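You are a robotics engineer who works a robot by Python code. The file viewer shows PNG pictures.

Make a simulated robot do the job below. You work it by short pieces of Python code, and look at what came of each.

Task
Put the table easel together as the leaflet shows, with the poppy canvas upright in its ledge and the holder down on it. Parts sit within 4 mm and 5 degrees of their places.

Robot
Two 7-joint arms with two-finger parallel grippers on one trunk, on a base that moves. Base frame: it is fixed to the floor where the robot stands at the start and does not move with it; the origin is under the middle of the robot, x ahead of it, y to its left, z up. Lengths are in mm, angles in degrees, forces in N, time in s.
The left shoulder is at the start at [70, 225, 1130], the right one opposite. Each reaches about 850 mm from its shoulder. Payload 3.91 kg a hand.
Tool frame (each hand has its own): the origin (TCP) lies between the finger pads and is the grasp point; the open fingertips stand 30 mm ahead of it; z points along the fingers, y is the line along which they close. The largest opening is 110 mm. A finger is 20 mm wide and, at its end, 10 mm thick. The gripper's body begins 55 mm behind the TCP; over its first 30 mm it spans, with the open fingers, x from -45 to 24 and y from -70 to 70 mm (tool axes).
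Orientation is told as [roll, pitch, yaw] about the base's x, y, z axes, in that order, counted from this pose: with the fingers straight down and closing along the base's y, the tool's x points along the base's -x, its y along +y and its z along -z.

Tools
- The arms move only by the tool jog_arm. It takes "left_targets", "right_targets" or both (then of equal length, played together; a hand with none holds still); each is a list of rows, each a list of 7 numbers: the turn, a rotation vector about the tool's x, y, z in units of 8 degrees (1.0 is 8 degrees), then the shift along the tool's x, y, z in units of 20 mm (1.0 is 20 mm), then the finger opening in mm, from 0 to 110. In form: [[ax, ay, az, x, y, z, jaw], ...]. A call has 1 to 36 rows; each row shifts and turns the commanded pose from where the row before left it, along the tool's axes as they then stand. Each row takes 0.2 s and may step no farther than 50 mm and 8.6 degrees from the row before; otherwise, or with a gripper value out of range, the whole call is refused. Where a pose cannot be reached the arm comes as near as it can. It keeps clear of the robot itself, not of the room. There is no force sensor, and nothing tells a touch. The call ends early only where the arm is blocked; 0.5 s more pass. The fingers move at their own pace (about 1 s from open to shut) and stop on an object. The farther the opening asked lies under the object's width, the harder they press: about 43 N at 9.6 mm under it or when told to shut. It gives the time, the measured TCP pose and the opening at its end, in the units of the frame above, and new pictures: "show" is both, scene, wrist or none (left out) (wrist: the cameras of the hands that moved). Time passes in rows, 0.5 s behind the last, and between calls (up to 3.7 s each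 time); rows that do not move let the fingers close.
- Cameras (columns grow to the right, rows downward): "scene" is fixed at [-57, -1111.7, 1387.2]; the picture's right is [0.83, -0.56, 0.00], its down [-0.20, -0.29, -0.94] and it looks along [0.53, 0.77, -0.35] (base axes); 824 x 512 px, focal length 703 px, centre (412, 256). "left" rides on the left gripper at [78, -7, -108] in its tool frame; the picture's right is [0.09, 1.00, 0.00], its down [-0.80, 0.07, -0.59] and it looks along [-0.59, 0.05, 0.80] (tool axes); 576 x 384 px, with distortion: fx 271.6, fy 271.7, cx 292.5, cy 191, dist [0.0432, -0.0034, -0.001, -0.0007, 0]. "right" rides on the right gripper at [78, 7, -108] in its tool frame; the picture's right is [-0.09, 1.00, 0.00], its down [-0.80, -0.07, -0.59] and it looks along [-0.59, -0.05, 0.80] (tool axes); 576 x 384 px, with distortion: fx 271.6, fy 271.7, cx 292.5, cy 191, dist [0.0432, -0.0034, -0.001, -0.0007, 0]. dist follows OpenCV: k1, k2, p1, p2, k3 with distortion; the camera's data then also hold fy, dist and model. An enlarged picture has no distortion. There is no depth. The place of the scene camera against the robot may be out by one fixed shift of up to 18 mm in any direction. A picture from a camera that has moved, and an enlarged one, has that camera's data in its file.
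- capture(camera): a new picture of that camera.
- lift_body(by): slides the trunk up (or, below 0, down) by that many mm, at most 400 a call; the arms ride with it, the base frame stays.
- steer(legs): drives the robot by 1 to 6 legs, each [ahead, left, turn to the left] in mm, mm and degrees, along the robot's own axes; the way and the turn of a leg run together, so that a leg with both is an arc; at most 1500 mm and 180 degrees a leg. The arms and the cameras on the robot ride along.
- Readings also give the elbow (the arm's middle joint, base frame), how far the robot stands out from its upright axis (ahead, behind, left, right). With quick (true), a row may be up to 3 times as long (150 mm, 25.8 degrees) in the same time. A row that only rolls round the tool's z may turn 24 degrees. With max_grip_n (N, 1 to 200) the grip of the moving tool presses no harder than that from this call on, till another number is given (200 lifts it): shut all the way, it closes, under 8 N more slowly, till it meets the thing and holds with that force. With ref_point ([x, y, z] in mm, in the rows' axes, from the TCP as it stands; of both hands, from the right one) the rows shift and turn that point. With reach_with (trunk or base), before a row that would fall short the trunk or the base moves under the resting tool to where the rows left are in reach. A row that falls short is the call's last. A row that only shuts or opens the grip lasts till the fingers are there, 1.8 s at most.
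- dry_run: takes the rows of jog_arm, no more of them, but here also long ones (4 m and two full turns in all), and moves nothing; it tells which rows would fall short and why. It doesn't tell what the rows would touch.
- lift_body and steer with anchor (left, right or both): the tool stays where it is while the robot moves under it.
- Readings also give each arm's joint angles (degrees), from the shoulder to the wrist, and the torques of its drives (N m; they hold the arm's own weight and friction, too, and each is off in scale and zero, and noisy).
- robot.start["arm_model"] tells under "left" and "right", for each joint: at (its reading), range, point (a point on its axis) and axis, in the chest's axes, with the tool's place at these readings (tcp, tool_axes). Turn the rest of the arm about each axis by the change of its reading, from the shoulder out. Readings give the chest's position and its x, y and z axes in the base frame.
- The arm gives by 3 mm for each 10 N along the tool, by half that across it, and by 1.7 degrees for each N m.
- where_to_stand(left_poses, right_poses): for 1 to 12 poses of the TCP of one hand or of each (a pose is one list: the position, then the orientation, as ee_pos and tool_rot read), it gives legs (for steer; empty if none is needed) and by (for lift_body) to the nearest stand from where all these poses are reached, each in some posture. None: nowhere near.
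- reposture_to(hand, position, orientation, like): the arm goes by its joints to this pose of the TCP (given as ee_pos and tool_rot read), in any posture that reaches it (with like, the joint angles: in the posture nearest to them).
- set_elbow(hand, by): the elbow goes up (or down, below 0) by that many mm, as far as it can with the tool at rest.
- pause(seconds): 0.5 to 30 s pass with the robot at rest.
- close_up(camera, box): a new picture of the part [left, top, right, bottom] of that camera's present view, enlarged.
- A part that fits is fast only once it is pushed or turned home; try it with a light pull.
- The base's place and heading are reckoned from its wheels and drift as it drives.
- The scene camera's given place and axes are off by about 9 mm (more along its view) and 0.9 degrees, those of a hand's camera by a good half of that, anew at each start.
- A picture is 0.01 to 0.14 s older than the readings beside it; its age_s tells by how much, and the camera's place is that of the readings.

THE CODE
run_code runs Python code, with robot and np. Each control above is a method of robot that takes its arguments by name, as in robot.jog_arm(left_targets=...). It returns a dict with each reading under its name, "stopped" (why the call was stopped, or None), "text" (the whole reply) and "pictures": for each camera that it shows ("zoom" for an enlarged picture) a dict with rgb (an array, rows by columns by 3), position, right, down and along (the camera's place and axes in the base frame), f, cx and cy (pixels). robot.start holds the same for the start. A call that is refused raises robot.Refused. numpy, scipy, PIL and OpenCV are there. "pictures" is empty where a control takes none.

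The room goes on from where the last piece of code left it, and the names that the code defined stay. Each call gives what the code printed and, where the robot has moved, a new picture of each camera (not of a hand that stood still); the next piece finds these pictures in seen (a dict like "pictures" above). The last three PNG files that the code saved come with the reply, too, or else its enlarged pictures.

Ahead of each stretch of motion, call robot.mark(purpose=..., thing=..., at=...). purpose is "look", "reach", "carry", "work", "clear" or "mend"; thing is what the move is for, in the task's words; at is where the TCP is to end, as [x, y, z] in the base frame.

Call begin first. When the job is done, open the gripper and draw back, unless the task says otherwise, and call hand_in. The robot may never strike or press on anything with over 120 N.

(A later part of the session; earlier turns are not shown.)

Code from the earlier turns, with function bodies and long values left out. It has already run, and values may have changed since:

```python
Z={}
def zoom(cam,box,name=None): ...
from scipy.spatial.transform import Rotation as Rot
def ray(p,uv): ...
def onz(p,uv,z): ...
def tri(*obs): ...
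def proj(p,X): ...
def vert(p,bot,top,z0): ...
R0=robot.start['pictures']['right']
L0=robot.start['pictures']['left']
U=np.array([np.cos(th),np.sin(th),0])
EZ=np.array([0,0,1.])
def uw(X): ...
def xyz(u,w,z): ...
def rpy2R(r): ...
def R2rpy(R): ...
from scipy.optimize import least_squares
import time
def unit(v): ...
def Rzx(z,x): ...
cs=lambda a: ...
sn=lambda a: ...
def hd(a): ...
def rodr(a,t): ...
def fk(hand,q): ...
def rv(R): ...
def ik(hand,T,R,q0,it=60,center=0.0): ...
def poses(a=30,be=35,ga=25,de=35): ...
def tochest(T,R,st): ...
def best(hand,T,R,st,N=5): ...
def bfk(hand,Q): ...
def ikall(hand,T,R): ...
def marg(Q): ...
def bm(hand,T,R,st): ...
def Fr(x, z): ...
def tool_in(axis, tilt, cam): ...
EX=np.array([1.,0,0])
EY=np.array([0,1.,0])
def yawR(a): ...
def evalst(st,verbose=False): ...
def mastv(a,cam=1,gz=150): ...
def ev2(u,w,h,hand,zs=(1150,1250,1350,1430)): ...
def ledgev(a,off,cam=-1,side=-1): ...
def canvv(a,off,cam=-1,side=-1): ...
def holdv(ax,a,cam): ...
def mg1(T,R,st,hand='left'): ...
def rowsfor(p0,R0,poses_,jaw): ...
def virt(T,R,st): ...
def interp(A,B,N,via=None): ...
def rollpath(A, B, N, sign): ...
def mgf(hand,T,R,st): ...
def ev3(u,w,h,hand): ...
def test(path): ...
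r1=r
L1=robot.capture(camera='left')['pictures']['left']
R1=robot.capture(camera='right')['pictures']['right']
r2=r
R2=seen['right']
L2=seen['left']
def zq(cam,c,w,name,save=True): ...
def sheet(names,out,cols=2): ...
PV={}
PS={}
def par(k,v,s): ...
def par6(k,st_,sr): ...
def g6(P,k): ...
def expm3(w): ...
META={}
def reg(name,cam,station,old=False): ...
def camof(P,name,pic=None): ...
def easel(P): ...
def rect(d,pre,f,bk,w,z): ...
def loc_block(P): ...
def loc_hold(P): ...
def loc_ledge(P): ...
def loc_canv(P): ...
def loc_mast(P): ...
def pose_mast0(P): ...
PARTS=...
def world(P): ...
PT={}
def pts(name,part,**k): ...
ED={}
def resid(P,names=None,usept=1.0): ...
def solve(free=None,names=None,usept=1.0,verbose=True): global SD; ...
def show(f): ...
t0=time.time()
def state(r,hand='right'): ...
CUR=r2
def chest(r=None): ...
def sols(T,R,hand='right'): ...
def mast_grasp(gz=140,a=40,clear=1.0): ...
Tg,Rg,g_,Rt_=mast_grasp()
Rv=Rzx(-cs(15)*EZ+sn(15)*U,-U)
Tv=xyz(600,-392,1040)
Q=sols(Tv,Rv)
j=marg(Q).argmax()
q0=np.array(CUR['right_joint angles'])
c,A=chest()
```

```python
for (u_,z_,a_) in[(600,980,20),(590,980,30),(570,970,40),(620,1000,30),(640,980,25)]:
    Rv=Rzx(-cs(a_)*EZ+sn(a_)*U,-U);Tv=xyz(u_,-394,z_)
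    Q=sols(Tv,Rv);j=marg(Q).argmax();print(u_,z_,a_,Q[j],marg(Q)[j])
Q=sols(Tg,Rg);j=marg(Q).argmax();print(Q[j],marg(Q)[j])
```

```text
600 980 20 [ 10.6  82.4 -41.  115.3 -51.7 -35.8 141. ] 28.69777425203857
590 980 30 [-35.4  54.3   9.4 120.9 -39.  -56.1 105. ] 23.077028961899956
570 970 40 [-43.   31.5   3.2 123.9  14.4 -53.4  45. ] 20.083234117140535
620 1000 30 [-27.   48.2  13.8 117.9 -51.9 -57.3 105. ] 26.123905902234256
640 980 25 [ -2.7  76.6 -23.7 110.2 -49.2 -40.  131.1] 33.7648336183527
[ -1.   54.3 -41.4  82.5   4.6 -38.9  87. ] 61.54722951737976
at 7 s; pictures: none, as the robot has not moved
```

```python
Rv=Rzx(-cs(22)*EZ+sn(22)*U,-U);Tv=xyz(630,-394,985)
Q=sols(Tv,Rv);j=marg(Q).argmax();print(Q[j])
for s_ in np.linspace(0,1,7):
    t,r_,pp,_=fk('right',q0+(Q[j]-q0)*s_);print(uw(c+A@t))
robot.mark(purpose="reach",thing="mast",at=[float(x) for x in Tg])
CUR=robot.reposture_to(hand='right',position=[float(x) for x in Tv],orientation=[float(x) for x in R2rpy(Rv)],like=[float(x) for x in Q[j]]);print(CUR['text'])
r3=CUR
Z['R3']=robot.capture(camera='right')['pictures']['right']
```

```text
[ 18.3  81.6 -46.6 111.4 -51.1 -35.  138.4]
[ 502.9 -289.5 1372.4]
[ 571.9 -321.  1338.9]
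[ 625.4 -354.7 1287.5]
[ 659.3 -383.1 1220. ]
[ 671.2 -400.4 1141.8]
[ 661.  -403.9 1060.9]
[ 631.2 -394.3  986.4]
clock: 10.3
left_ee_pos: [345.9, 247.5, 1388.5]
left_tool_rot: [0.2, 0.1, 48.3]
left_finger_gap: 110.3
left_joint angles: [145.9, 19.0, -130.0, 83.1, -84.3, 52.6, 137.5]
left_joint torques: [16.35, -0.48, 5.74, -6.09, 0.06, -0.01, 0.11]
left_elbow: [61.1, 146.3, 1627.6]
right_ee_pos: [712.3, -210.7, 984.4]
right_tool_rot: [0.4, -22.0, 15.7]
right_finger_gap: 109.9
right_joint angles: [16.4, 82.1, -44.4, 112.3, -51.3, -34.7, 138.7]
right_joint torques: [5.86, 8.86, 5.12, 3.2, 0.42, -0.34, 0.05]
right_elbow: [584.3, -508.9, 1347.4]
trunk travel left (down, up): [-892.0, 48.0]
robot x, y, heading: [131.3, -238.1, 48.6]
stands out: [561.0, 265.0, 386.0, 591.0]
chest position: [133.9, -238.0, 1394.7]
chest axes: [[0.6645, 0.7473, -0.0035], [-0.7473, 0.6645, 0.0014], [0.0033, 0.0017, 1.0]]
at 10 s; pictures: scene, right
```

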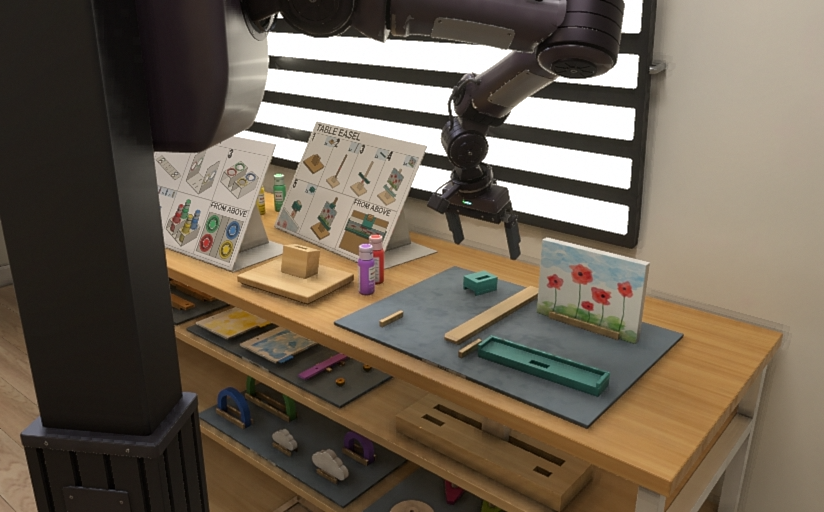

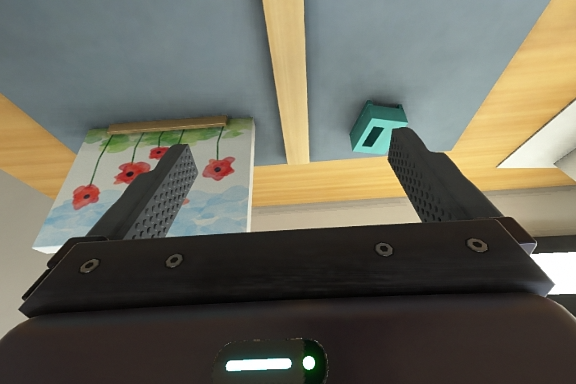

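```python
zq('right',(375,130),96,'Rhold3',False);zq('right',(265,130),120,'Rmast3',False);zq('right',(120,190),190,'Rcanv3',False)
zq('right',(178,165),96,'RfinA3',False);zq('right',(410,150),96,'RfinB3',False);zq('right',(285,35),110,'Rmast3b',False)
zq('scene',(475,225),137,'Sgrip3')
sheet(['Rhold3','Rmast3'],'a1',1);sheet(['RfinA3','RfinB3'],'a2',1)
```

```text
at 10 s; pictures: Sgrip3.png, a1.png, a2.png
```

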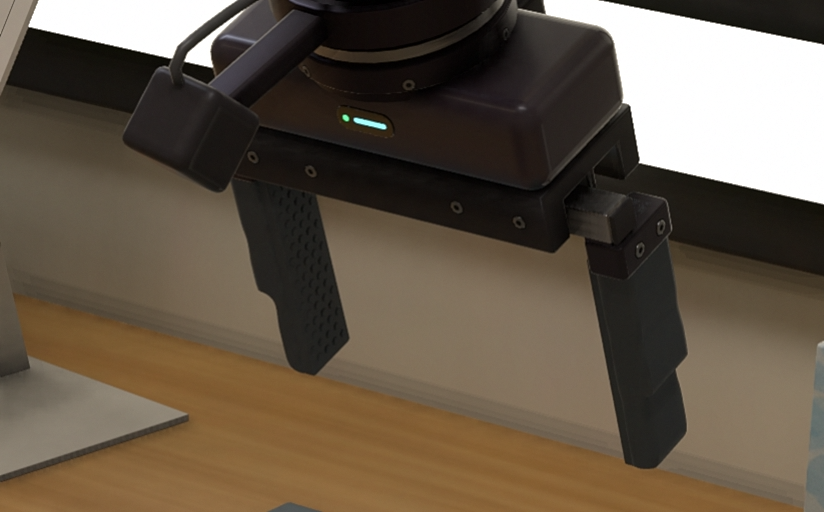

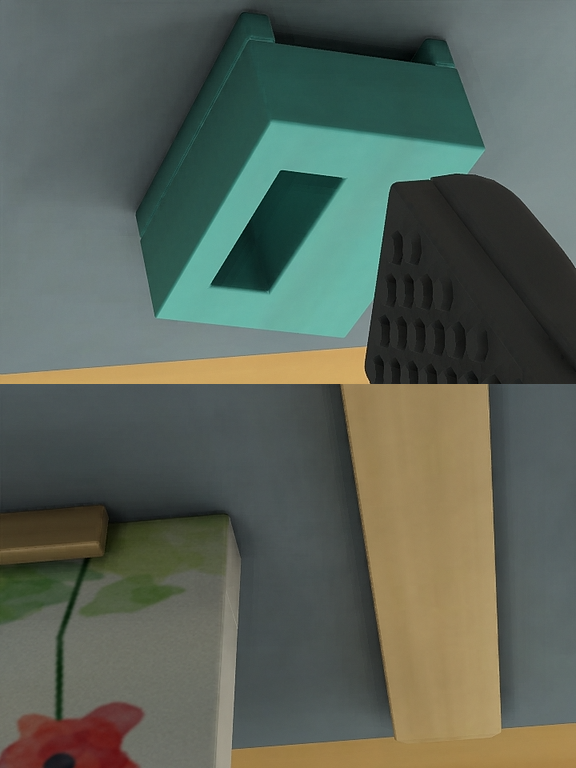

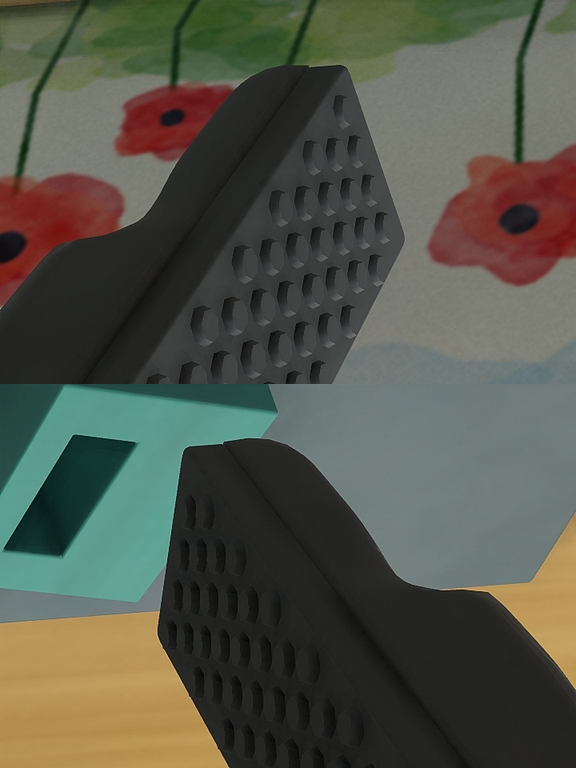

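```python
def camR(p):
    R=np.stack([p['right'],p['down'],p['along']],1);u_,_,v_=np.linalg.svd(R);return u_@v_
MO={}
for h,lst in(('right',[(robot.start,R0),(r1,R1),(r2,R2),(r3,Z['R3'])]),('left',[(robot.start,L0),(r1,L1),(r2,L2)])):
    Rs_=[];ts=[]
    for r_,p in lst:
        T,R=state(r_,h);Rs_.append(R.T@camR(p));ts.append(R.T@(p['position']-T))
    MO[h[0].upper()]=(np.mean(ts,0),Rot.from_matrix(Rs_).mean().as_matrix());print(h,np.round(ts,2).tolist())
def tool_of_pic(p,cam='R'):
    t,Rm=MO[cam];R=camR(p)@Rm.T;return p['position']-R@t,R
TOOL={}
def reg(name,cam,station='',old=False,held=None):
    META[name]=(cam,station,old,held)
    if cam!='S':
        par6('st'+cam+station+'_',0.4,0.1);TOOL[cam+station]=tool_of_pic(Z[name],cam)
for k,v in list(META.items()):reg(k,*v[:3])
def toolof(P,key):
    T,R=TOOL[key];t,w=g6(P,'st'+key+'_');return T+R@t,R@expm3(w)
def camof(P,name,pic=None):
    p=Z[name] if pic is None else pic;cam,stn,old,_=META[name]
    if cam!='S':
        T,R=toolof(P,cam+stn);c=T+R@MO[cam][0];R=R@MO[cam][1]
    else:c=np.array(p['position'],float);R=camR(p)
    t,w=g6(P,cam);c=c+R@t;R=R@expm3(w)
    if old:
        Y=yawR(P['oh']);c=Y@c+[P['ox'],P['oy'],0];R=Y@R
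    q=dict(p);q.update(position=c,right=R[:,0],down=R[:,1],along=R[:,2]);return q
par('fx',9.8,0.5);par('fz',29.8,0.4)
GAP={'R3':109.9}
HELD={}   # key -> (local fn, nominal pose in tool)
def held_pose(P,k):
    _,(t0,R0_)=HELD[k];t,w=g6(P,'g'+k+'_');return t0+R0_@t,R0_@expm3(w)
def partpts(P,part,nm):
    cam,stn,_,held=META[nm];key='R'+(held or stn)
    if part=='F':
        T,R=toolof(P,key);g=GAP[key]/2
        d={a+b_:np.array([sx*P['fx'],sy*g,P['fz']]) for a,sy in(('A',-1),('B',1)) for b_,sx in(('p',1),('m',-1))}
    elif part in HELD:
        T,R=toolof(P,key);t,r_=held_pose(P,part);T=T+R@t;R=R@r_;d=HELD[part][0](P)
    else:
        T,R=PARTS[part][0](P);d=PARTS[part][1](P)
    return {part+'.'+k:T+R@x for k,x in d.items()}
def res1(P,nm):
    c=camof(P,nm);ks=list(PT.get(nm,{}));E=ED.get(nm,[]);Wd={}
    for part in {k.split('.')[0] for k in ks+[e[0] for e in E]}:Wd.update(partpts(P,part,nm))
    out=[]
    if ks:out.append((proj(c,np.array([Wd[k] for k in ks]))-np.array([PT[nm][k] for k in ks])).ravel())
    if E:
        A=proj(c,np.array([Wd[e[0]] for e in E]));B=proj(c,np.array([Wd[e[1]] for e in E]));X=np.array([e[2] for e in E],float)
        d=B-A;d/=np.linalg.norm(d,axis=1)[:,None];out.append((X-A)[:,0]*d[:,1]-(X-A)[:,1]*d[:,0])
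    return np.concatenate(out)/1.2
def edge(nm,part,a,b_,*uvs):
    for uv in uvs:ED.setdefault(nm,[]).append((part+'.'+a,part+'.'+b_,uv))
class Rec(dict):
    def __getitem__(s,k):s.used.add(k);return dict.__getitem__(s,k)
def solve(it=6,verbose=True):
    global SD,COV,KS
    ks=list(PS);ix={k:i for i,k in enumerate(ks)};mu=np.array([PS[k][0] for k in ks]);sg=np.array([PS[k][1] for k in ks])
    names=[n_ for n_ in META if PT.get(n_) or ED.get(n_)]
    for _ in range(it):
        x=np.array([PV[k] for k in ks]);H=np.diag(1/sg**2);g=(x-mu)/sg**2;rr=[]
        for nm in names:
            P=Rec(PV);P.used=set();r0=res1(P,nm);us=sorted(P.used);J=np.zeros((len(r0),len(us)));P=dict(PV)
            for j,k in enumerate(us):
                P[k]+=1e-3;J[:,j]=(res1(P,nm)-r0)/1e-3;P[k]-=1e-3
            w=1/np.sqrt(1+(r0/1.5)**2);I=[ix[k] for k in us];H[np.ix_(I,I)]+=J.T@(J*w[:,None]);g[I]+=J.T@(w*r0)
            tags=[k for k in PT.get(nm,{}) for _ in(0,1)]+[e[0]+e[1] for e in ED.get(nm,[])]
            rr+=[(abs(v),nm,t_) for v,t_ in zip(r0*1.2,tags)]
        dx=-np.linalg.solve(H,g);PV.update(zip(ks,map(float,x+dx)))
        if np.abs(dx/sg).max()<2e-3:break
    COV=np.linalg.inv(H);KS=ks;SD=dict(zip(ks,np.sqrt(np.diag(COV))));rr.sort(reverse=True)
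    if verbose:print('rms',round(np.sqrt(np.mean([a[0]**2 for a in rr])),2),[(round(float(a),1),b_,c_) for a,b_,c_ in rr[:7]])
def show(f):print(' '.join(f"{k}={PV[k]:.2f}({SD.get(k,0):.2f})" for k in PV if f(k)))
for n_ in['Rhold3','Rmast3','Rcanv3','RfinA3','RfinB3']:reg(n_,'R','3')
reg('Sgrip3','S',held='3')
del PT['Rmast1']['H.tBR']
pts('Rhold3','H',tBR=(271,120),tFR=(485,149),tFL=(347,337),tBL=(156,318),sBR=(280,169),sFR=(347,178),sFL=(270,293),sBL=(209,287),bFR=(458,68),bBR=(246,40),fBR=(242,12))
pts('Rmast3','M',bFL=(395,352),bFR=(501,345));pts('Rmast3','C',bFL=(230,131),bBL=(241,174))
edge('Rmast3','M','bFL','tFL',(344,4),(370,180));edge('Rmast3','M','bFR','tFR',(489,4),(495,170))
pts('RfinA3','F',Ap=(346,66),Am=(406,238));pts('RfinB3','F',Bp=(185,63),Bm=(158,252))
pts('Sgrip3','F',Bm=(350,341),Bp=(318,375))
t0=time.time();solve();print(time.time()-t0);show(lambda k:not k.startswith('st'))
```

```text
right [[78.02, 6.66, -108.14], [77.61, 7.06, -109.5], [78.09, 7.1, -107.13], [76.89, 6.39, -108.79]]
left [[78.31, -7.46, -107.9], [77.1, -6.58, -107.18], [76.66, -7.75, -107.79]]
rms 0.84 [(3.9, 'Rcanv2', 'C.bFR'), (3.4, 'Rhold3', 'H.bBR'), (3.1, 'Sbase', 'B.sBR'), (2.5, 'Sbase', 'B.bFR'), (2.5, 'Rhold2', 'M.bFL'), (2.3, 'Sgrip3', 'F.Bp'), (2.3, 'Rhold2', 'M.bFR')]
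1.94691801071167
S0=-2.13(2.66) S1=-0.43(1.50) S2=7.15(1.77) S3=-0.19(0.06) S4=0.11(0.12) S5=-0.41(0.07) L0=-3.07(1.31) L1=-0.41(1.58) L2=-2.03(1.20) L3=0.17(0.14) L4=-0.20(0.12) L5=-0.11(0.11) R0=1.60(0.30) R1=2.12(0.37) R2=4.82(0.35) R3=-0.17(0.10) R4=0.05(0.10) R5=-0.36(0.05) ox=-2.10(0.98) oy=6.11(1.55) oh=-0.02(0.10) zm=808.29(0.86) Ox=546.54(0.89) Oy=183.95(0.97) Oz=875.32(0.86) Oh=21.80(0.18) Ot=11.64(0.24) Wb=69.27(0.25) Df=19.72(0.23) Db=19.44(0.25) Ws=32.20(0.26) Ds=12.07(0.30) Hb=58.18(0.28) Hx=822.66(0.85) Hy=-86.12(0.69) Hh=-89.71(0.16) HW=55.10(0.23) HF=29.10(0.16) HB=13.82(0.14) HH=29.12(0.19) HhW=33.05(0.21) HhD=13.20(0.17) HL=7.62(0.31) Lx=684.17(0.73) Ly=-395.05(0.54) Lh=199.79(0.15) LW=213.58(0.45) LF=29.18(0.32) LB=13.37(0.43) LH=15.33(0.29) LhW=32.69(0.32) LhD=12.35(0.36) LL=7.12(0.34) LT=5.00(2.00) Cx=876.81(0.90) Cy=-319.32(0.61) Ch=15.81(0.15) CW=199.08(0.38) CH=148.29(0.43) CT=15.34(0.33) Ct=0.31(0.19) Mx=910.54(3.07) My=-154.95(1.06) Mh=15.64(0.12) ML=296.15(4.25) MW=31.06(0.22) MT=11.27(0.34) Mc=6.04(2.99) Mc2=4.05(2.98) fx=9.47(0.07) fz=29.73(0.39)
at 10 s; pictures: none, as the robot has not moved
```

```python
CMD=(Tv.copy(),Rv.copy());JAW=110
def ease(N,a=True,b_=True):
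    t=(np.arange(N)+0.5)/N;v=np.ones(N);k=min(0.35,2.5/N)
    if a:v=np.minimum(v,0.15+t/k)
    if b_:v=np.minimum(v,0.15+(1-t)/k)
    return np.cumsum(v)/v.sum()
def plan(way,vmm=32,vdeg=6.5,start=None,smooth=0,a=True,b_=True):
    # way: dense or sparse list of poses; resampled by effort, eased at the ends
    pp=[start or CMD]+list(way);D=[pp[0]]
    for A_,B_ in zip(pp[:-1],pp[1:]):
        c_=max(np.linalg.norm(B_[0]-A_[0])/vmm,np.degrees(Rot.from_matrix(A_[1].T@B_[1]).magnitude())/vdeg)
        D+=interp(A_,B_,max(1,int(np.ceil(c_*6))))
    X=np.array([d[0] for d in D])
    for _ in range(smooth):X[1:-1]=(X[:-2]+2*X[1:-1]+X[2:])/4
    D=[(x,d[1]) for x,d in zip(X,D)]
    c_=np.r_[0,np.cumsum([max(np.linalg.norm(B_[0]-A_[0])/vmm,np.degrees(Rot.from_matrix(A_[1].T@B_[1]).magnitude())/vdeg,1e-6) for A_,B_ in zip(D[:-1],D[1:])])]
    N=max(1,int(np.ceil(c_[-1])))
    while np.diff(np.r_[0,ease(N,a,b_)]).max()*c_[-1]>1.05:N+=1
    out=[]
    for s_ in ease(N,a,b_)*c_[-1]:
        i=min(np.searchsorted(c_,s_,'right')-1,len(D)-2);f=(s_-c_[i])/(c_[i+1]-c_[i]);A_,B_=D[i],D[i+1]
        out.append((A_[0]+(B_[0]-A_[0])*f,A_[1]@expm3(Rot.from_matrix(A_[1].T@B_[1]).as_rotvec()*f)))
    return out
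def dry(path,jaw=None):
    step=int(np.ceil(len(path)/36));pp=path[::-1][::step][::-1]
    return robot.dry_run(right_targets=rowsfor(*CMD,pp,JAW if jaw is None else jaw))['text']
def err():
    T,R=state(CUR);return T-CMD[0],np.degrees(Rot.from_matrix(R@CMD[1].T).as_rotvec())
def go(path,jaw=None,**kw):
    global CMD,CUR,JAW
    jw=[JAW if jaw is None else jaw]*len(path) if not hasattr(jaw,'__len__') else list(jaw)
    for i in range(0,len(path),36):
        pp=path[i:i+36];r=robot.jog_arm(right_targets=rowsfor(*CMD,pp,jw[i:i+36]),show='none',**kw);CUR=r;JAW=jw[i:i+36][-1];CMD=pp[-1]
        if r['stopped'] or 'short' in r['text']:print('!!',r['text']);return False
    print('t',r['clock'],'pos',r['right_ee_pos'],'rot',r['right_tool_rot'],'gap',r['right_finger_gap'],'err',*[e.round(2).tolist() for e in err()],'\n q',r['right_joint angles'],'tq',r['right_joint torques'])
    return True
Tg,Rg,g_,Rt_=mast_grasp();print(Tg)
Tp=Tg+EZ*32-U*12
path=plan([(Tp,Rg)]);print(len(path),dry(path+[(Tg,Rg)]))
go(path,52);r4=CUR
Z['R4']=robot.capture(camera='right')['pictures']['right'];GAP['R4']=CUR['right_finger_gap']
print(tool_of_pic(Z['R4'])[0]-CMD[0])
```

```text
[ 763.4 -196.1  838.7]
5 every row is in reach
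t 11.7 pos [751.3, -199.0, 870.5] rot [0.1, -39.8, 15.5] gap 51.5 err [-0.55, 0.34, -0.2] [0.02, 0.21, -0.07] 
 q [11.2, 66.6, -60.3, 92.9, 1.0, -44.1, 103.8] tq [5.45, 8.54, 4.23, 4.68, 1.05, -0.17, -0.02]
[-0.   0.3  0.9]
at 12 s; pictures: scene, right
```

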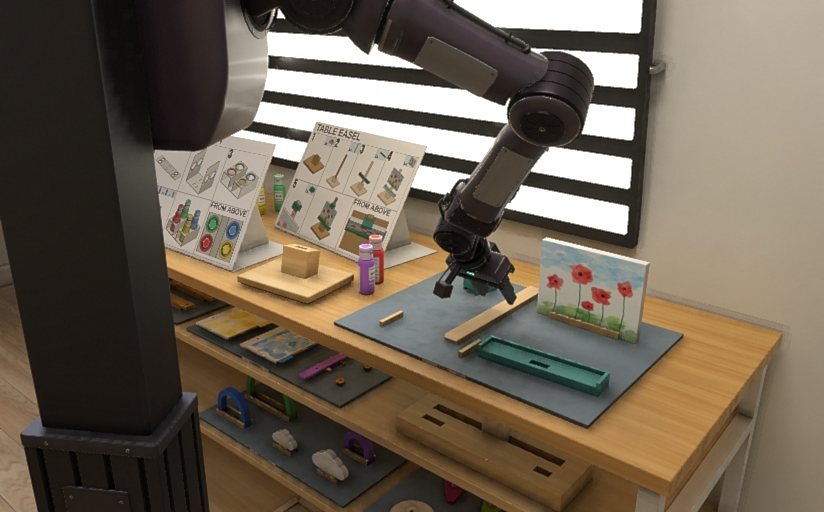

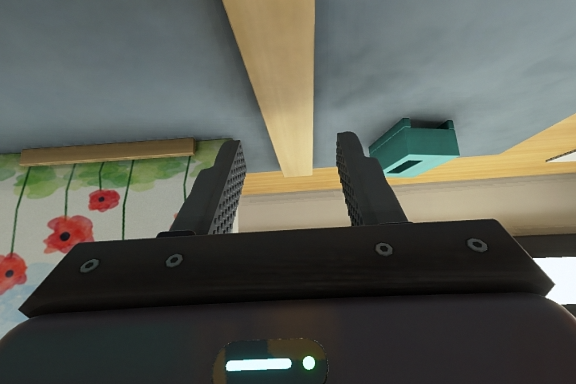

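```python
zq('right',(413,148),105,'Rhold4',False);zq('right',(292,155),130,'Rmast4',False);zq('right',(270,40),120,'Rmast4b',False)
zq('scene',(490,300),137,'Sgrip4')
sheet(['Rmast4','Rmast4b'],'a1',1);sheet(['Rhold4'],'a2',1)
```

```text
at 12 s; pictures: Sgrip4.png, a1.png, a2.png
```

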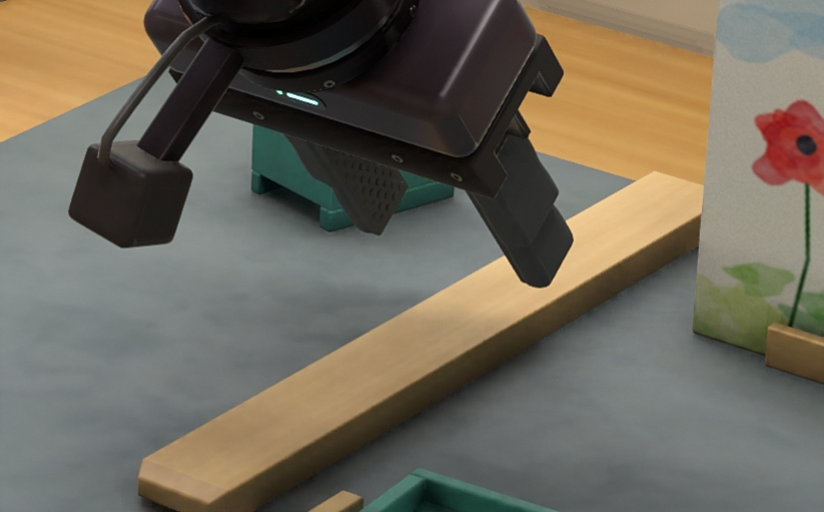

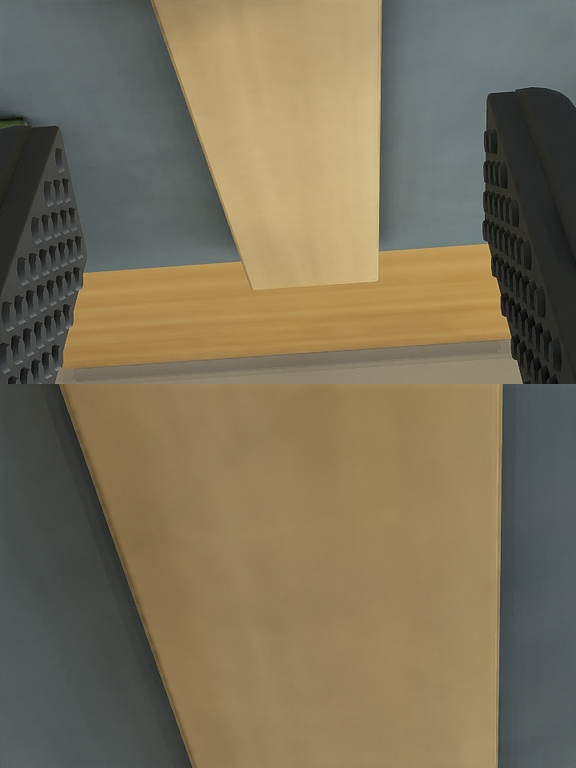

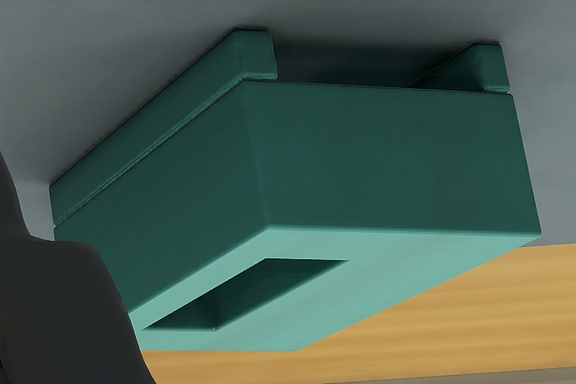

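```python
def par6(k,st_,sr):
    for i in range(6):par(f'{k}{i}',0,st_ if i<3 else sr)
STN={'R0':robot.start,'R1':r1,'R2':r2,'R3':r3,'R4':r4,'L0':robot.start,'L1':r1,'L2':r2}
CMDS={'R3':(Tv,Rv),'R4':(Tp,Rg)}
MO['R']=(np.array([78,7,-108.]),MO['R'][1]);MO['L']=(np.array([78,-7,-108.]),MO['L'][1])
def reg(name,cam,station='',old=False,held=None):
    META[name]=(cam,station,old,held)
    if cam!='S':
        key=cam+station;par6('st'+key+'_',0.45,0.1)
        L_=[tool_of_pic(Z[name],cam),state(STN[key],'right' if cam=='R' else 'left')]
        if key in CMDS:L_.append(CMDS[key])
        TOOL[key]=(np.mean([x[0] for x in L_],0),Rot.from_matrix([x[1] for x in L_]).mean().as_matrix())
for k,v in list(META.items()):reg(k,*v)
for n_ in['Rhold4','Rmast4','Rmast4b']:reg(n_,'R','4')
reg('Sgrip4','S',held='4')
pts('Rhold4','H',tBR=(268,226),tFR=(543,234),tFL=(298,351),sBR=(265,258),sFR=(351,260),sFL=(215,330),sBL=(141,330),bFR=(513,94),bBR=(241,80),fBR=(237,27),fFR=(499,43),bBL=(54,228),fBL=(50,185))
pts('Rmast4','M',bFL=(252,289),bFR=(379,281));pts('Rmast4','F',Ap=(60,126),Am=(88,265),Bp=(487,94),Bm=(483,227))
edge('Rmast4','M','bFL','tFL',(152,2),(200,142));edge('Rmast4','M','bFR','tFR',(382,2),(380,140))
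edge('Rmast4b','M','bFL','tFL',(60,1),(190,381));edge('Rmast4b','M','bFR','tFR',(503,2),(498,381))
pts('Sgrip4','F',Bm=(407,186),Bp=(381,235))
solve();show(lambda k:not k.startswith('st'));show(lambda k:k.startswith('stR4') or k.startswith('stR3'))
Tg,Rg,g_,Rt_=mast_grasp();print(Tg,R2rpy(Rg),toolof(PV,'R4')[0]-CMD[0])
```

```text
rms 1.03 [(8.3, 'Rmast4', 'F.Am'), (4.1, 'Rcanv2', 'C.bFR'), (3.6, 'Rhold3', 'H.bBR'), (3.5, 'Rhold4', 'H.fFR'), (3.1, 'Sbase', 'B.sBR'), (3.0, 'Rmast4', 'F.Bp'), (2.9, 'Sgrip3', 'F.Bp')]
S0=-2.40(2.47) S1=-0.63(1.42) S2=6.22(1.48) S3=-0.20(0.06) S4=0.12(0.11) S5=-0.40(0.06) L0=-3.21(1.23) L1=0.02(1.57) L2=-1.74(1.22) L3=0.17(0.14) L4=-0.19(0.12) L5=-0.11(0.11) R0=1.30(0.25) R1=2.70(0.34) R2=4.83(0.34) R3=-0.14(0.08) R4=0.09(0.08) R5=-0.31(0.05) ox=-2.71(0.95) oy=5.87(1.50) oh=-0.02(0.10) zm=807.94(0.58) Ox=546.41(0.76) Oy=183.90(0.74) Oz=875.19(0.70) Oh=21.80(0.17) Ot=11.66(0.24) Wb=69.30(0.24) Df=19.72(0.23) Db=19.46(0.25) Ws=32.22(0.26) Ds=12.08(0.30) Hb=58.20(0.28) Hx=822.66(0.62) Hy=-86.36(0.48) Hh=-89.72(0.14) HW=55.03(0.18) HF=29.11(0.13) HB=13.74(0.10) HH=29.30(0.12) HhW=33.19(0.18) HhD=13.34(0.14) HL=7.84(0.14) Lx=684.12(0.62) Ly=-395.30(0.43) Lh=199.80(0.14) LW=213.66(0.39) LF=29.19(0.32) LB=13.30(0.43) LH=15.45(0.28) LhW=32.70(0.32) LhD=12.35(0.36) LL=7.12(0.34) LT=5.00(2.00) Cx=877.00(0.70) Cy=-319.59(0.46) Ch=15.81(0.14) CW=199.17(0.34) CH=148.53(0.38) CT=15.38(0.33) Ct=0.26(0.19) Mx=910.40(2.99) My=-155.10(0.94) Mh=15.67(0.10) ML=296.24(4.24) MW=31.34(0.13) MT=11.77(0.28) Mc=6.04(2.99) Mc2=4.05(2.98) fx=9.48(0.06) fz=29.70(0.39)
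stR3_0=0.10(0.35) stR3_1=0.06(0.34) stR3_2=0.10(0.34) stR3_3=-0.09(0.08) stR3_4=0.02(0.07) stR3_5=-0.05(0.07) stR4_0=0.11(0.36) stR4_1=0.12(0.34) stR4_2=-0.10(0.38) stR4_3=-0.01(0.08) stR4_4=0.05(0.08) stR4_5=0.08(0.07)
[ 763.5 -196.3  838.3] [  0.  -40.   15.7] [-0.3  0.2  0.4]
at 12 s; pictures: none, as the robot has not moved
```

```python
go(plan([(Tg,Rg)],vmm=16),44)
go([CMD],0)
r5=CUR;STN['R5']=CUR;CMDS['R5']=CMD;GAP['R5']=CUR['right_finger_gap']
zq('right',(292,185),96,'Rmast5');zq('scene',(490,310),137,'Sgrip5')
```

```text
t 12.8 pos [763.6, -196.3, 838.8] rot [0.2, -39.8, 15.5] gap 43.7 err [0.12, 0.0, 0.45] [0.09, 0.23, -0.04] 
 q [12.3, 60.9, -61.2, 84.1, 2.9, -40.4, 100.9] tq [5.97, 7.95, 4.13, 3.32, 1.07, -0.02, -0.01]
t 13.8 pos [763.7, -196.2, 836.7] rot [-0.1, -39.9, 15.7] gap 30.9 err [0.22, 0.1, -1.65] [-0.1, 0.08, -0.03] 
 q [12.3, 60.8, -61.3, 84.0, 3.2, -40.5, 100.6] tq [5.96, 8.01, 4.04, 3.79, 0.96, -0.18, 0.06]
at 14 s; pictures: scene, right, Rmast5.png, Sgrip5.png
```

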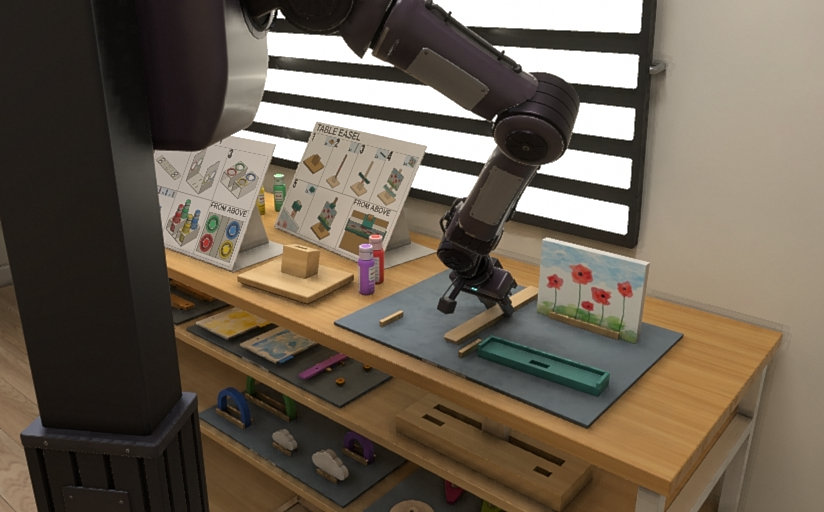

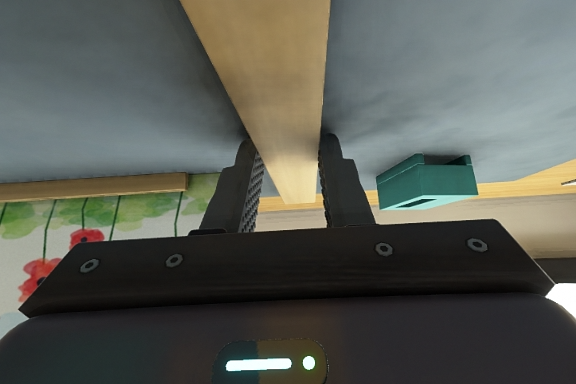

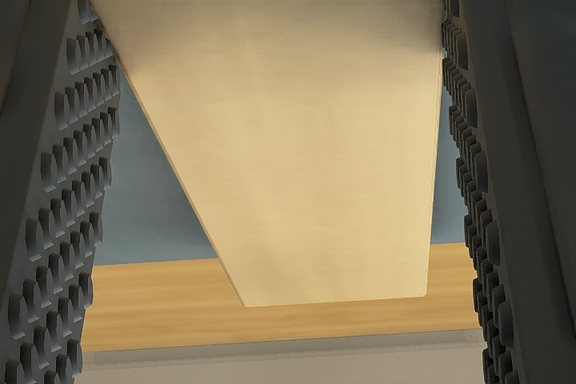

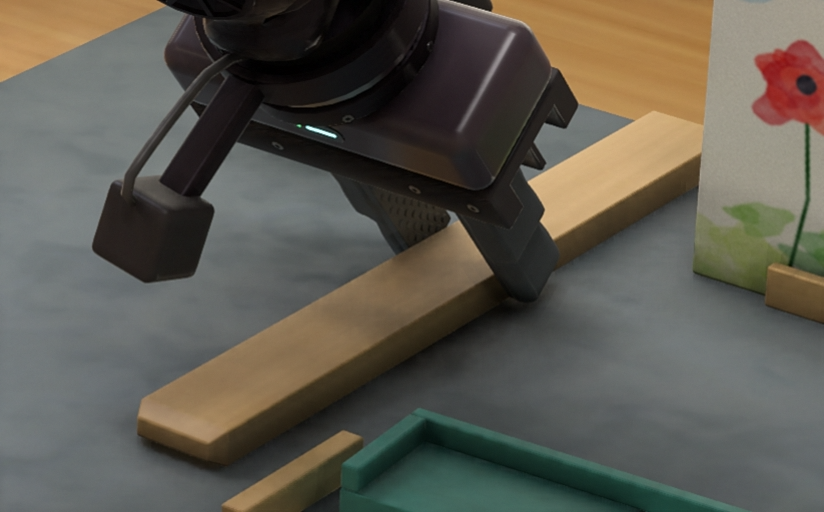

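```python
def inv(A):return -A[1].T@A[0],A[1].T
def mul(A,B):return A[0]+A[1]@B[0],A[1]@B[1]
def boxpts(lo,hi,step=15):
    ax=[np.linspace(a,b_,max(2,int((b_-a)/step)+1)) for a,b_ in zip(lo,hi)]
    return np.array(np.meshgrid(*ax)).reshape(3,-1).T
def handpts(gap):
    g=gap/2
    return np.vstack([boxpts((-10,g,-5),(10,g+10,30),8),boxpts((-10,-g-10,-5),(10,-g,30),8),boxpts((-10,g,-55),(10,g+17,-5),10),boxpts((-10,-g-17,-55),(10,-g,-5),10),boxpts((-30,-70,-72),(24,70,-55)),boxpts((-45,-65,-112),(26,65,-66)),boxpts((-42,-42,-230),(42,42,-112),21),boxpts((66,-12,-140),(108,26,-98),14)])
def boxdist(X,pose,lo,hi):
    x=(X-pose[0])@pose[1];d=np.maximum(np.array(lo)-x,x-np.array(hi));return (np.linalg.norm(np.maximum(d,0),axis=1)+np.minimum(d.max(1),0)).min()
TF=(np.zeros(3),yawR(15.5))
def obst(have=()):
    P=PV;E=easel(P);o={'table':(TF,(430,-840,0),(990,700,808)),'violet':((np.array([627,52,803.]),np.eye(3)),(-19,-19,0),(19,19,104)),'red':((np.array([673,89,803.]),np.eye(3)),(-19,-19,0),(19,19,104)),
     'block':(E,(-20,-35,-60),(20,35,0)),'plate':((E[0],yawR(P['Oh'])),(-88,-102,-72),(62,102,-52)),
     'leafE':((xyz(741,-55,803),yawR(15.5+3)@rodr(EY,np.radians(22))),(0,-10,0),(20,440,300)),'leafC':((xyz(510,185,803),yawR(15.5+3)@rodr(EY,np.radians(22))),(0,-10,0),(20,440,300)),'leafCf':(TF,(560,190,803),(680,620,1000))}
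    if 'C' not in have:o['canvas']=(PARTS['C'][0](P),(-8,-100,0),(8,100,150))
    if 'L' not in have:o['ledge']=(PARTS['L'][0](P),(-30,-108,0),(14,108,23))
    if 'H' not in have:o['holder']=(PARTS['H'][0](P),(-30,-28,0),(14,28,30))
    return o
def clear(path,X,o):
    res={}
    for k,(pose,lo,hi) in o.items():
        d=[boxdist(X@R.T+T,pose,lo,hi) for T,R in path];res[k]=(round(float(min(d))),int(np.argmin(d)))
    return res
Gm=mul(inv((Tg,Rg)),pose_mast0(PV));HELD['m']=(loc_mast,Gm);print(Gm[0])
def tool_for(G,loc,E=None,Rl=np.eye(3)):
    return mul(mul(E or easel(PV),(np.array(loc,float),Rl)),inv(G))
Hm=tool_for(Gm,(0,0,22))
up=(Tg+EZ*70-U*10,Rg)
seg=rollpath(up,Hm,24,-1);ss=np.linspace(0,1,25)[1:]
seg=[(T+EZ*(95*np.sin(np.pi*s_**0.85))-U*35*np.sin(np.pi*s_),R) for (T,R),s_ in zip(seg,ss)]
path=plan([up]+seg,vmm=32,vdeg=7.5,smooth=10);print(len(path),dry(path))
Xm=boxpts((-6,-16,0),(6,16,300))@Gm[1].T+Gm[0]
print(clear(path[3:],Xm,obst()));print(clear(path[3:],handpts(31),obst()))
print(np.array([uw(T) for T,R in path]).round())
print(dry(path+[tool_for(Gm,(0,0,-20)),tool_for(Gm,(0,0,-65))]))
```

```text
[-101.1    0.   116.9]
28 every row is in reach
{'table': (88, 24), 'violet': (68, 11), 'red': (60, 12), 'block': (22, 24), 'plate': (72, 24), 'leafE': (119, 9), 'leafC': (128, 24), 'leafCf': (139, 24), 'canvas': (57, 0), 'ledge': (88, 0), 'holder': (67, 0)}
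{'table': (93, 0), 'violet': (131, 18), 'red': (144, 20), 'block': (148, 24), 'plate': (198, 24), 'leafE': (199, 24), 'leafC': (104, 24), 'leafCf': (127, 24), 'canvas': (71, 0), 'ledge': (122, 0), 'holder': (99, 0)}
[[ 682. -393.  850.]
 [ 678. -393.  874.]
 [ 673. -391.  906.]
 [ 665. -376.  933.]
 [ 657. -358.  954.]
 [ 649. -341.  974.]
 [ 642. -323.  991.]
 [ 634. -305. 1007.]
 [ 627. -288. 1021.]
 [ 621. -270. 1034.]
 [ 615. -252. 1045.]
 [ 609. -235. 1054.]
 [ 604. -217. 1062.]
 [ 599. -199. 1068.]
 [ 595. -182. 1073.]
 [ 592. -164. 1076.]
 [ 589. -146. 1078.]
 [ 587. -128. 1079.]
 [ 586. -111. 1079.]
 [ 584.  -93. 1078.]
 [ 584.  -75. 1075.]
 [ 584.  -58. 1073.]
 [ 584.  -40. 1069.]
 [ 584.  -22. 1065.]
 [ 585.   -5. 1061.]
 [ 586.   13. 1056.]
 [ 587.   26. 1053.]
 [ 587.   32. 1051.]]
every row is in reach
at 14 s; pictures: scene
```

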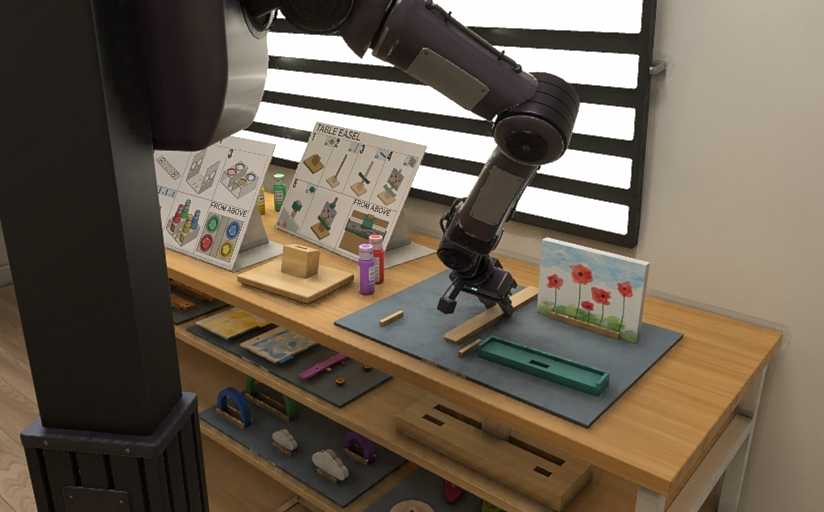

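```python
robot.mark(purpose="carry",thing="mast",at=[float(x) for x in tool_for(Gm,(0,0,-48))[0]])
go(path)
def station(k):
    STN['R'+k]=CUR;CMDS['R'+k]=CMD;GAP['R'+k]=CUR['right_finger_gap'];STN['L'+k]=CUR
station('6')
zq('right',(296,197),96,'Rm6');zq('scene',(303,240),137,'Sm6');zq('left',(208,62),96,'Lm6')
```

```text
t 20.3 pos [556.0, 189.0, 1051.9] rot [-0.1, 38.5, -158.2] gap 30.9 err [-0.86, 0.92, 0.77] [0.13, -0.12, 0.06] 
 q [95.8, -3.8, -124.9, 72.1, -67.6, -21.7, 15.8] tq [14.39, 1.23, 4.17, -3.28, -0.19, -0.92, 0.06]
at 20 s; pictures: scene, right, Rm6.png, Sm6.png, Lm6.png
```

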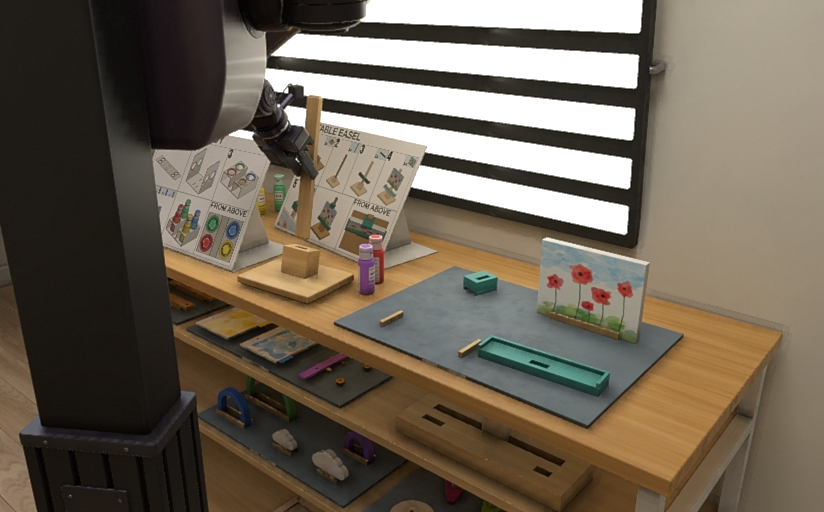

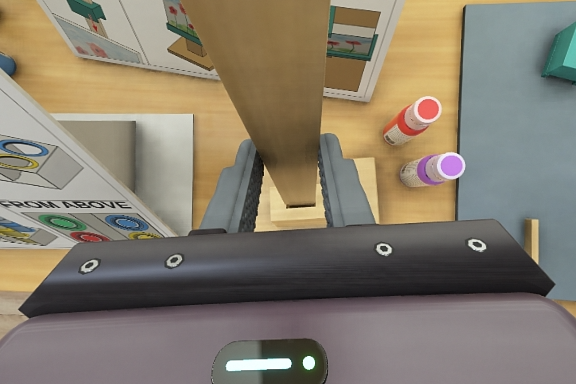

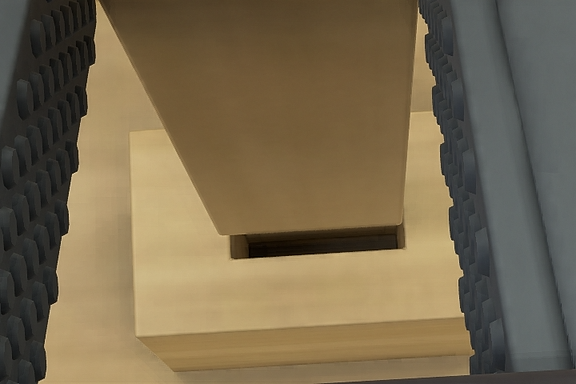

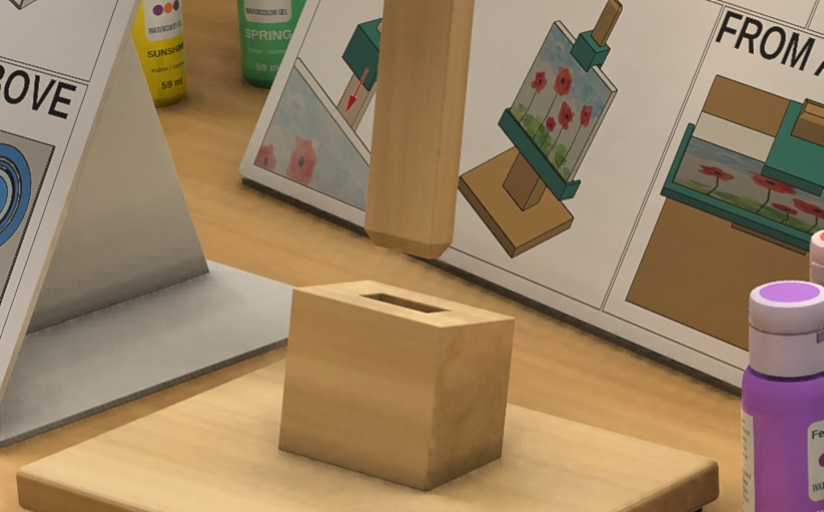

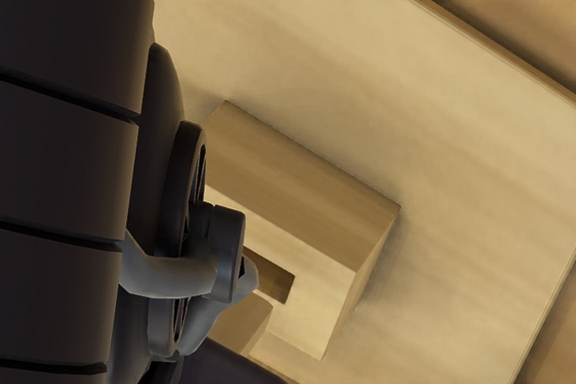

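```python
zq('scene',(308,132),137,'Sm6t');zq('right',(265,45),180,'Rm6t')
```

```text
at 20 s; pictures: Sm6t.png, Rm6t.png
```

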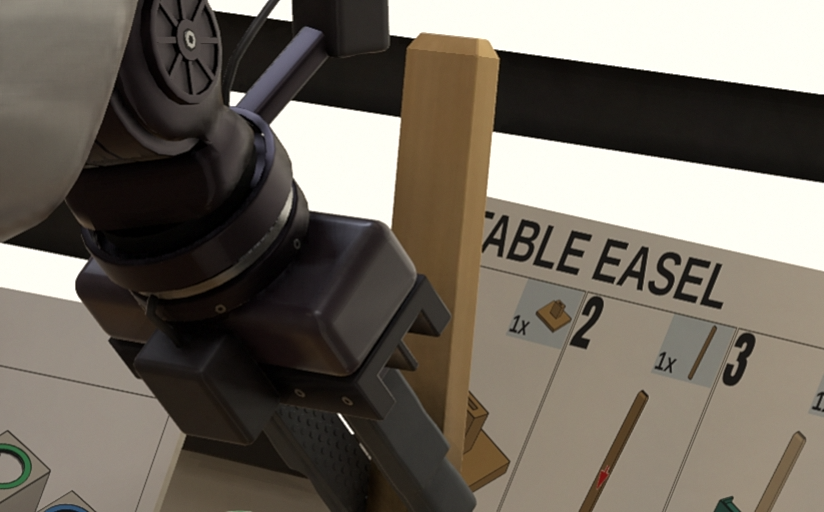

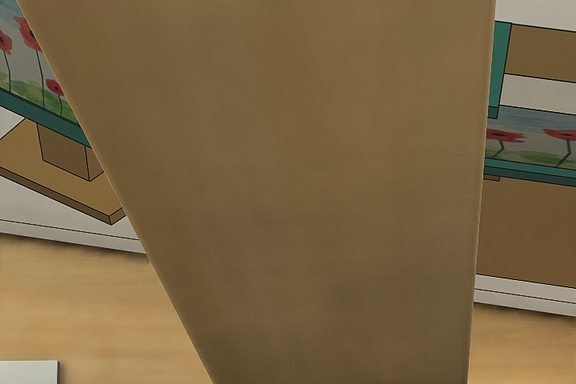

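```python
par('Mc2',6,0.5);par('Mc',6,0.5);PV['Mc2']=6
def hold(k,loc,G,st_=3,sr=1.0):
    HELD[k]=(loc,G);par6('g'+k+'_',st_,sr)
hold('m',loc_mast,Gm)
reg('Rm6','R','6');reg('Rm6t','R','6');reg('Sm6','S',held='6');reg('Sm6t','S',held='6')
pts('Rm6','m',bFL=(218,235),bFR=(403,224));pts('Rm6','B',sFL=(231,259),sFR=(406,248),tFL=(136,336),tBL=(130,132),bFL=(174,372))
edge('Rm6','m','bFL','tFL',(100,2),(160,122));edge('Rm6','m','bFR','tFR',(419,2),(410,120));edge('Rm6','B','tFL','tFR',(455,317));edge('Rm6','B','tBL','tBR',(425,112))
edge('Rm6t','m','bFL','tFL',(17,2),(115,194),(213,382));edge('Rm6t','m','bFR','tFR',(496,2),(482,190),(468,382))
pts('Sm6','B',tFL=(293,289),tFR=(439,326),tBR=(515,319),tBL=(367,280),bFL=(278,448),bFR=(427,490),bBR=(502,456),sFL=(360,295),sFR=(427,312),sBR=(448,310),sBL=(380,292))
pts('Sm6','m',bFL=(364,229),bFR=(431,245),bBR=(453,241));edge('Sm6','m','bFL','tFL',(385,2));edge('Sm6','m','bBR','tBR',(474,2))
pts('Sm6t','m',tFL=(406,49),tFR=(476,56),tBR=(499,58))
solve();show(lambda k:k[0] in 'RMOg' or k in('Ws','Ds','zm'));show(lambda k:k.startswith('stR6'))
def rel(k,stn,E=None,P=None):
    P=P or PV;A=mul(inv(E or easel(P)),mul(toolof(P,'R'+stn),held_pose(P,k)))
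    return np.r_[A[0],np.degrees(Rot.from_matrix(A[1]).as_rotvec())]
def withsd(f):
    v=f(PV);J=np.zeros((len(v),len(KS)));P=dict(PV)
    for j,k in enumerate(KS):
        P[k]+=1e-3;J[:,j]=(f(P)-v)/1e-3;P[k]-=1e-3
    print(v.round(2).tolist(),'+-',np.sqrt(np.diag(J@COV@J.T)).round(2).tolist());return v
withsd(lambda P:rel('m','6',P=P))
```

```text
rms 1.02 [(8.4, 'Rmast4', 'F.Am'), (4.1, 'Rcanv2', 'C.bFR'), (3.9, 'Rhold2', 'M.bFR'), (3.6, 'Rhold3', 'H.bBR'), (3.5, 'Rhold4', 'H.fFR'), (3.0, 'Rmast4', 'F.Bp'), (2.9, 'Sgrip3', 'F.Bp')]
R0=1.28(0.21) R1=2.73(0.31) R2=4.81(0.33) R3=-0.14(0.06) R4=0.10(0.07) R5=-0.31(0.05) zm=807.98(0.55) Ox=546.27(0.46) Oy=183.73(0.43) Oz=875.42(0.59) Oh=21.86(0.12) Ot=11.81(0.17) Ws=32.25(0.20) Ds=11.99(0.24) Mx=912.84(0.77) My=-154.37(0.43) Mh=15.67(0.08) ML=298.94(0.80) MW=31.41(0.11) MT=11.57(0.22) Mc=6.00(0.50) Mc2=5.91(0.49) gm_0=-0.19(0.37) gm_1=-0.26(0.18) gm_2=-3.11(0.83) gm_3=-0.09(0.07) gm_4=0.05(0.09) gm_5=-0.24(0.43)
stR6_0=0.01(0.40) stR6_1=0.06(0.38) stR6_2=0.01(0.40) stR6_3=-0.01(0.09) stR6_4=0.05(0.09) stR6_5=-0.02(0.08)
[-0.46, 0.56, 18.67, -0.1, -0.25, -0.3] +- [0.23, 0.15, 0.56, 0.09, 0.19, 0.44]
at 20 s; pictures: none, as the robot has not moved
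```

```python
def aim(k,stn,loc,Rl=np.eye(3)):
    D=tool_for(held_pose(PV,k),loc,Rl=Rl);A=toolof(PV,'R'+stn);C_=CMDS['R'+stn]
    return D[0]+(C_[0]-A[0]),(C_[1]@A[1].T)@D[1]
def errE():
    e,w=err();R=easel(PV)[1];print('  err in easel axes (back,left,up)',(R.T@e).round(1),(R.T@w).round(2).tolist());return R.T@e
path=plan([aim('m','6',(0,0,8)),aim('m','6',(0,0,-40))],vmm=9)
print(len(path));go(path);errE();station('7')
zq('scene',(303,240),137,'Sm7')
```

```text
9
t 23.2 pos [545.3, 184.3, 994.6] rot [-0.7, 38.0, -158.2] gap 30.9 err [-1.82, 1.17, 1.03] [0.33, 0.24, 0.15] 
 q [87.0, -4.3, -125.1, 67.2, -63.7, -27.6, 13.1] tq [13.76, 0.68, 3.08, -2.18, -0.5, -0.67, -0.06]
  err in easel axes (back,left,up) [-1.4  1.8  0.8] [0.35, 0.1, 0.23]
at 23 s; pictures: scene, right, Sm7.png
```

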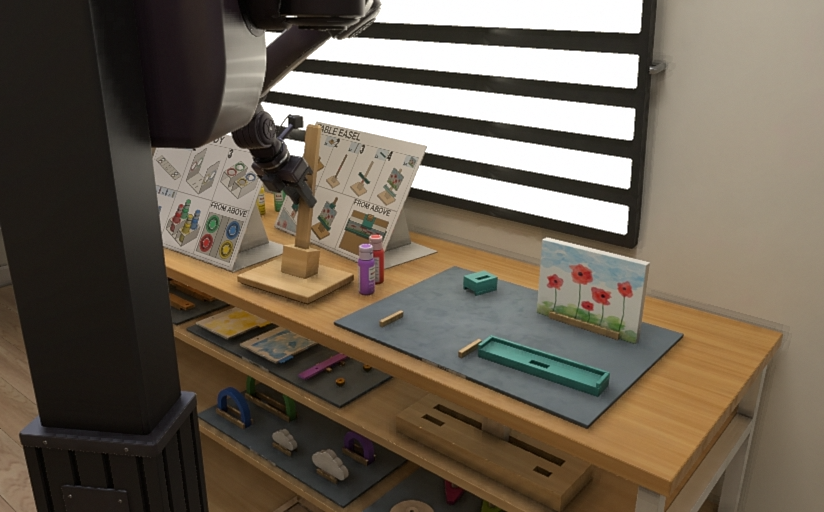

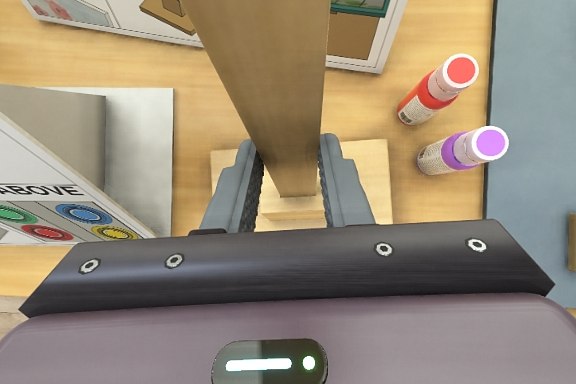

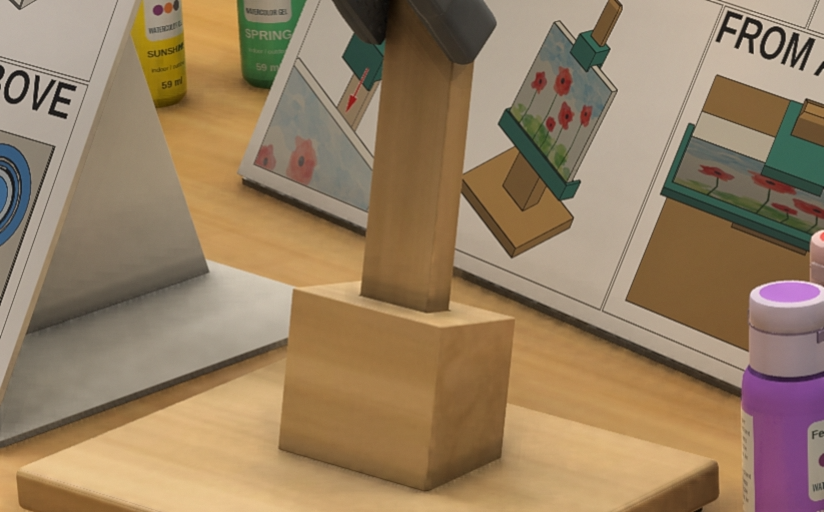

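```python
robot.mark(purpose="work",thing="mast",at=[float(x) for x in aim('m','6',(0,0,-50))[0]])
for d in(-48,-55,-61):
    go(plan([aim('m','6',(0,0,d))],vmm=5));e=errE()
    if e[2]>3.5:break
print(d);station('8')
zq('scene',(303,240),137,'Sm8');zq('scene',(308,160),137,'Sm8t')
```

```text
t 24.1 pos [544.8, 182.8, 986.1] rot [-0.9, 38.0, -158.3] gap 30.9 err [-0.8, 0.28, 0.36] [0.47, 0.29, 0.18] 
 q [86.0, -4.6, -125.6, 66.6, -62.9, -28.1, 13.0] tq [12.79, 1.11, 2.68, -2.39, -0.77, -0.63, -0.21]
  err in easel axes (back,left,up) [-0.7  0.6  0.2] [0.5, 0.1, 0.29]
t 24.9 pos [542.9, 182.9, 984.2] rot [-0.5, 38.4, -158.1] gap 30.9 err [-1.37, 0.92, 5.31] [0.33, -0.19, 0.13] 
 q [85.4, -5.3, -125.7, 65.2, -63.2, -28.0, 12.6] tq [8.95, 0.84, 2.0, 0.23, -0.49, 1.3, -0.22]
  err in easel axes (back,left,up) [-2.   1.4  5. ] [0.2, -0.3, 0.18]
-55
at 25 s; pictures: scene, right, Sm8.png, Sm8t.png
```

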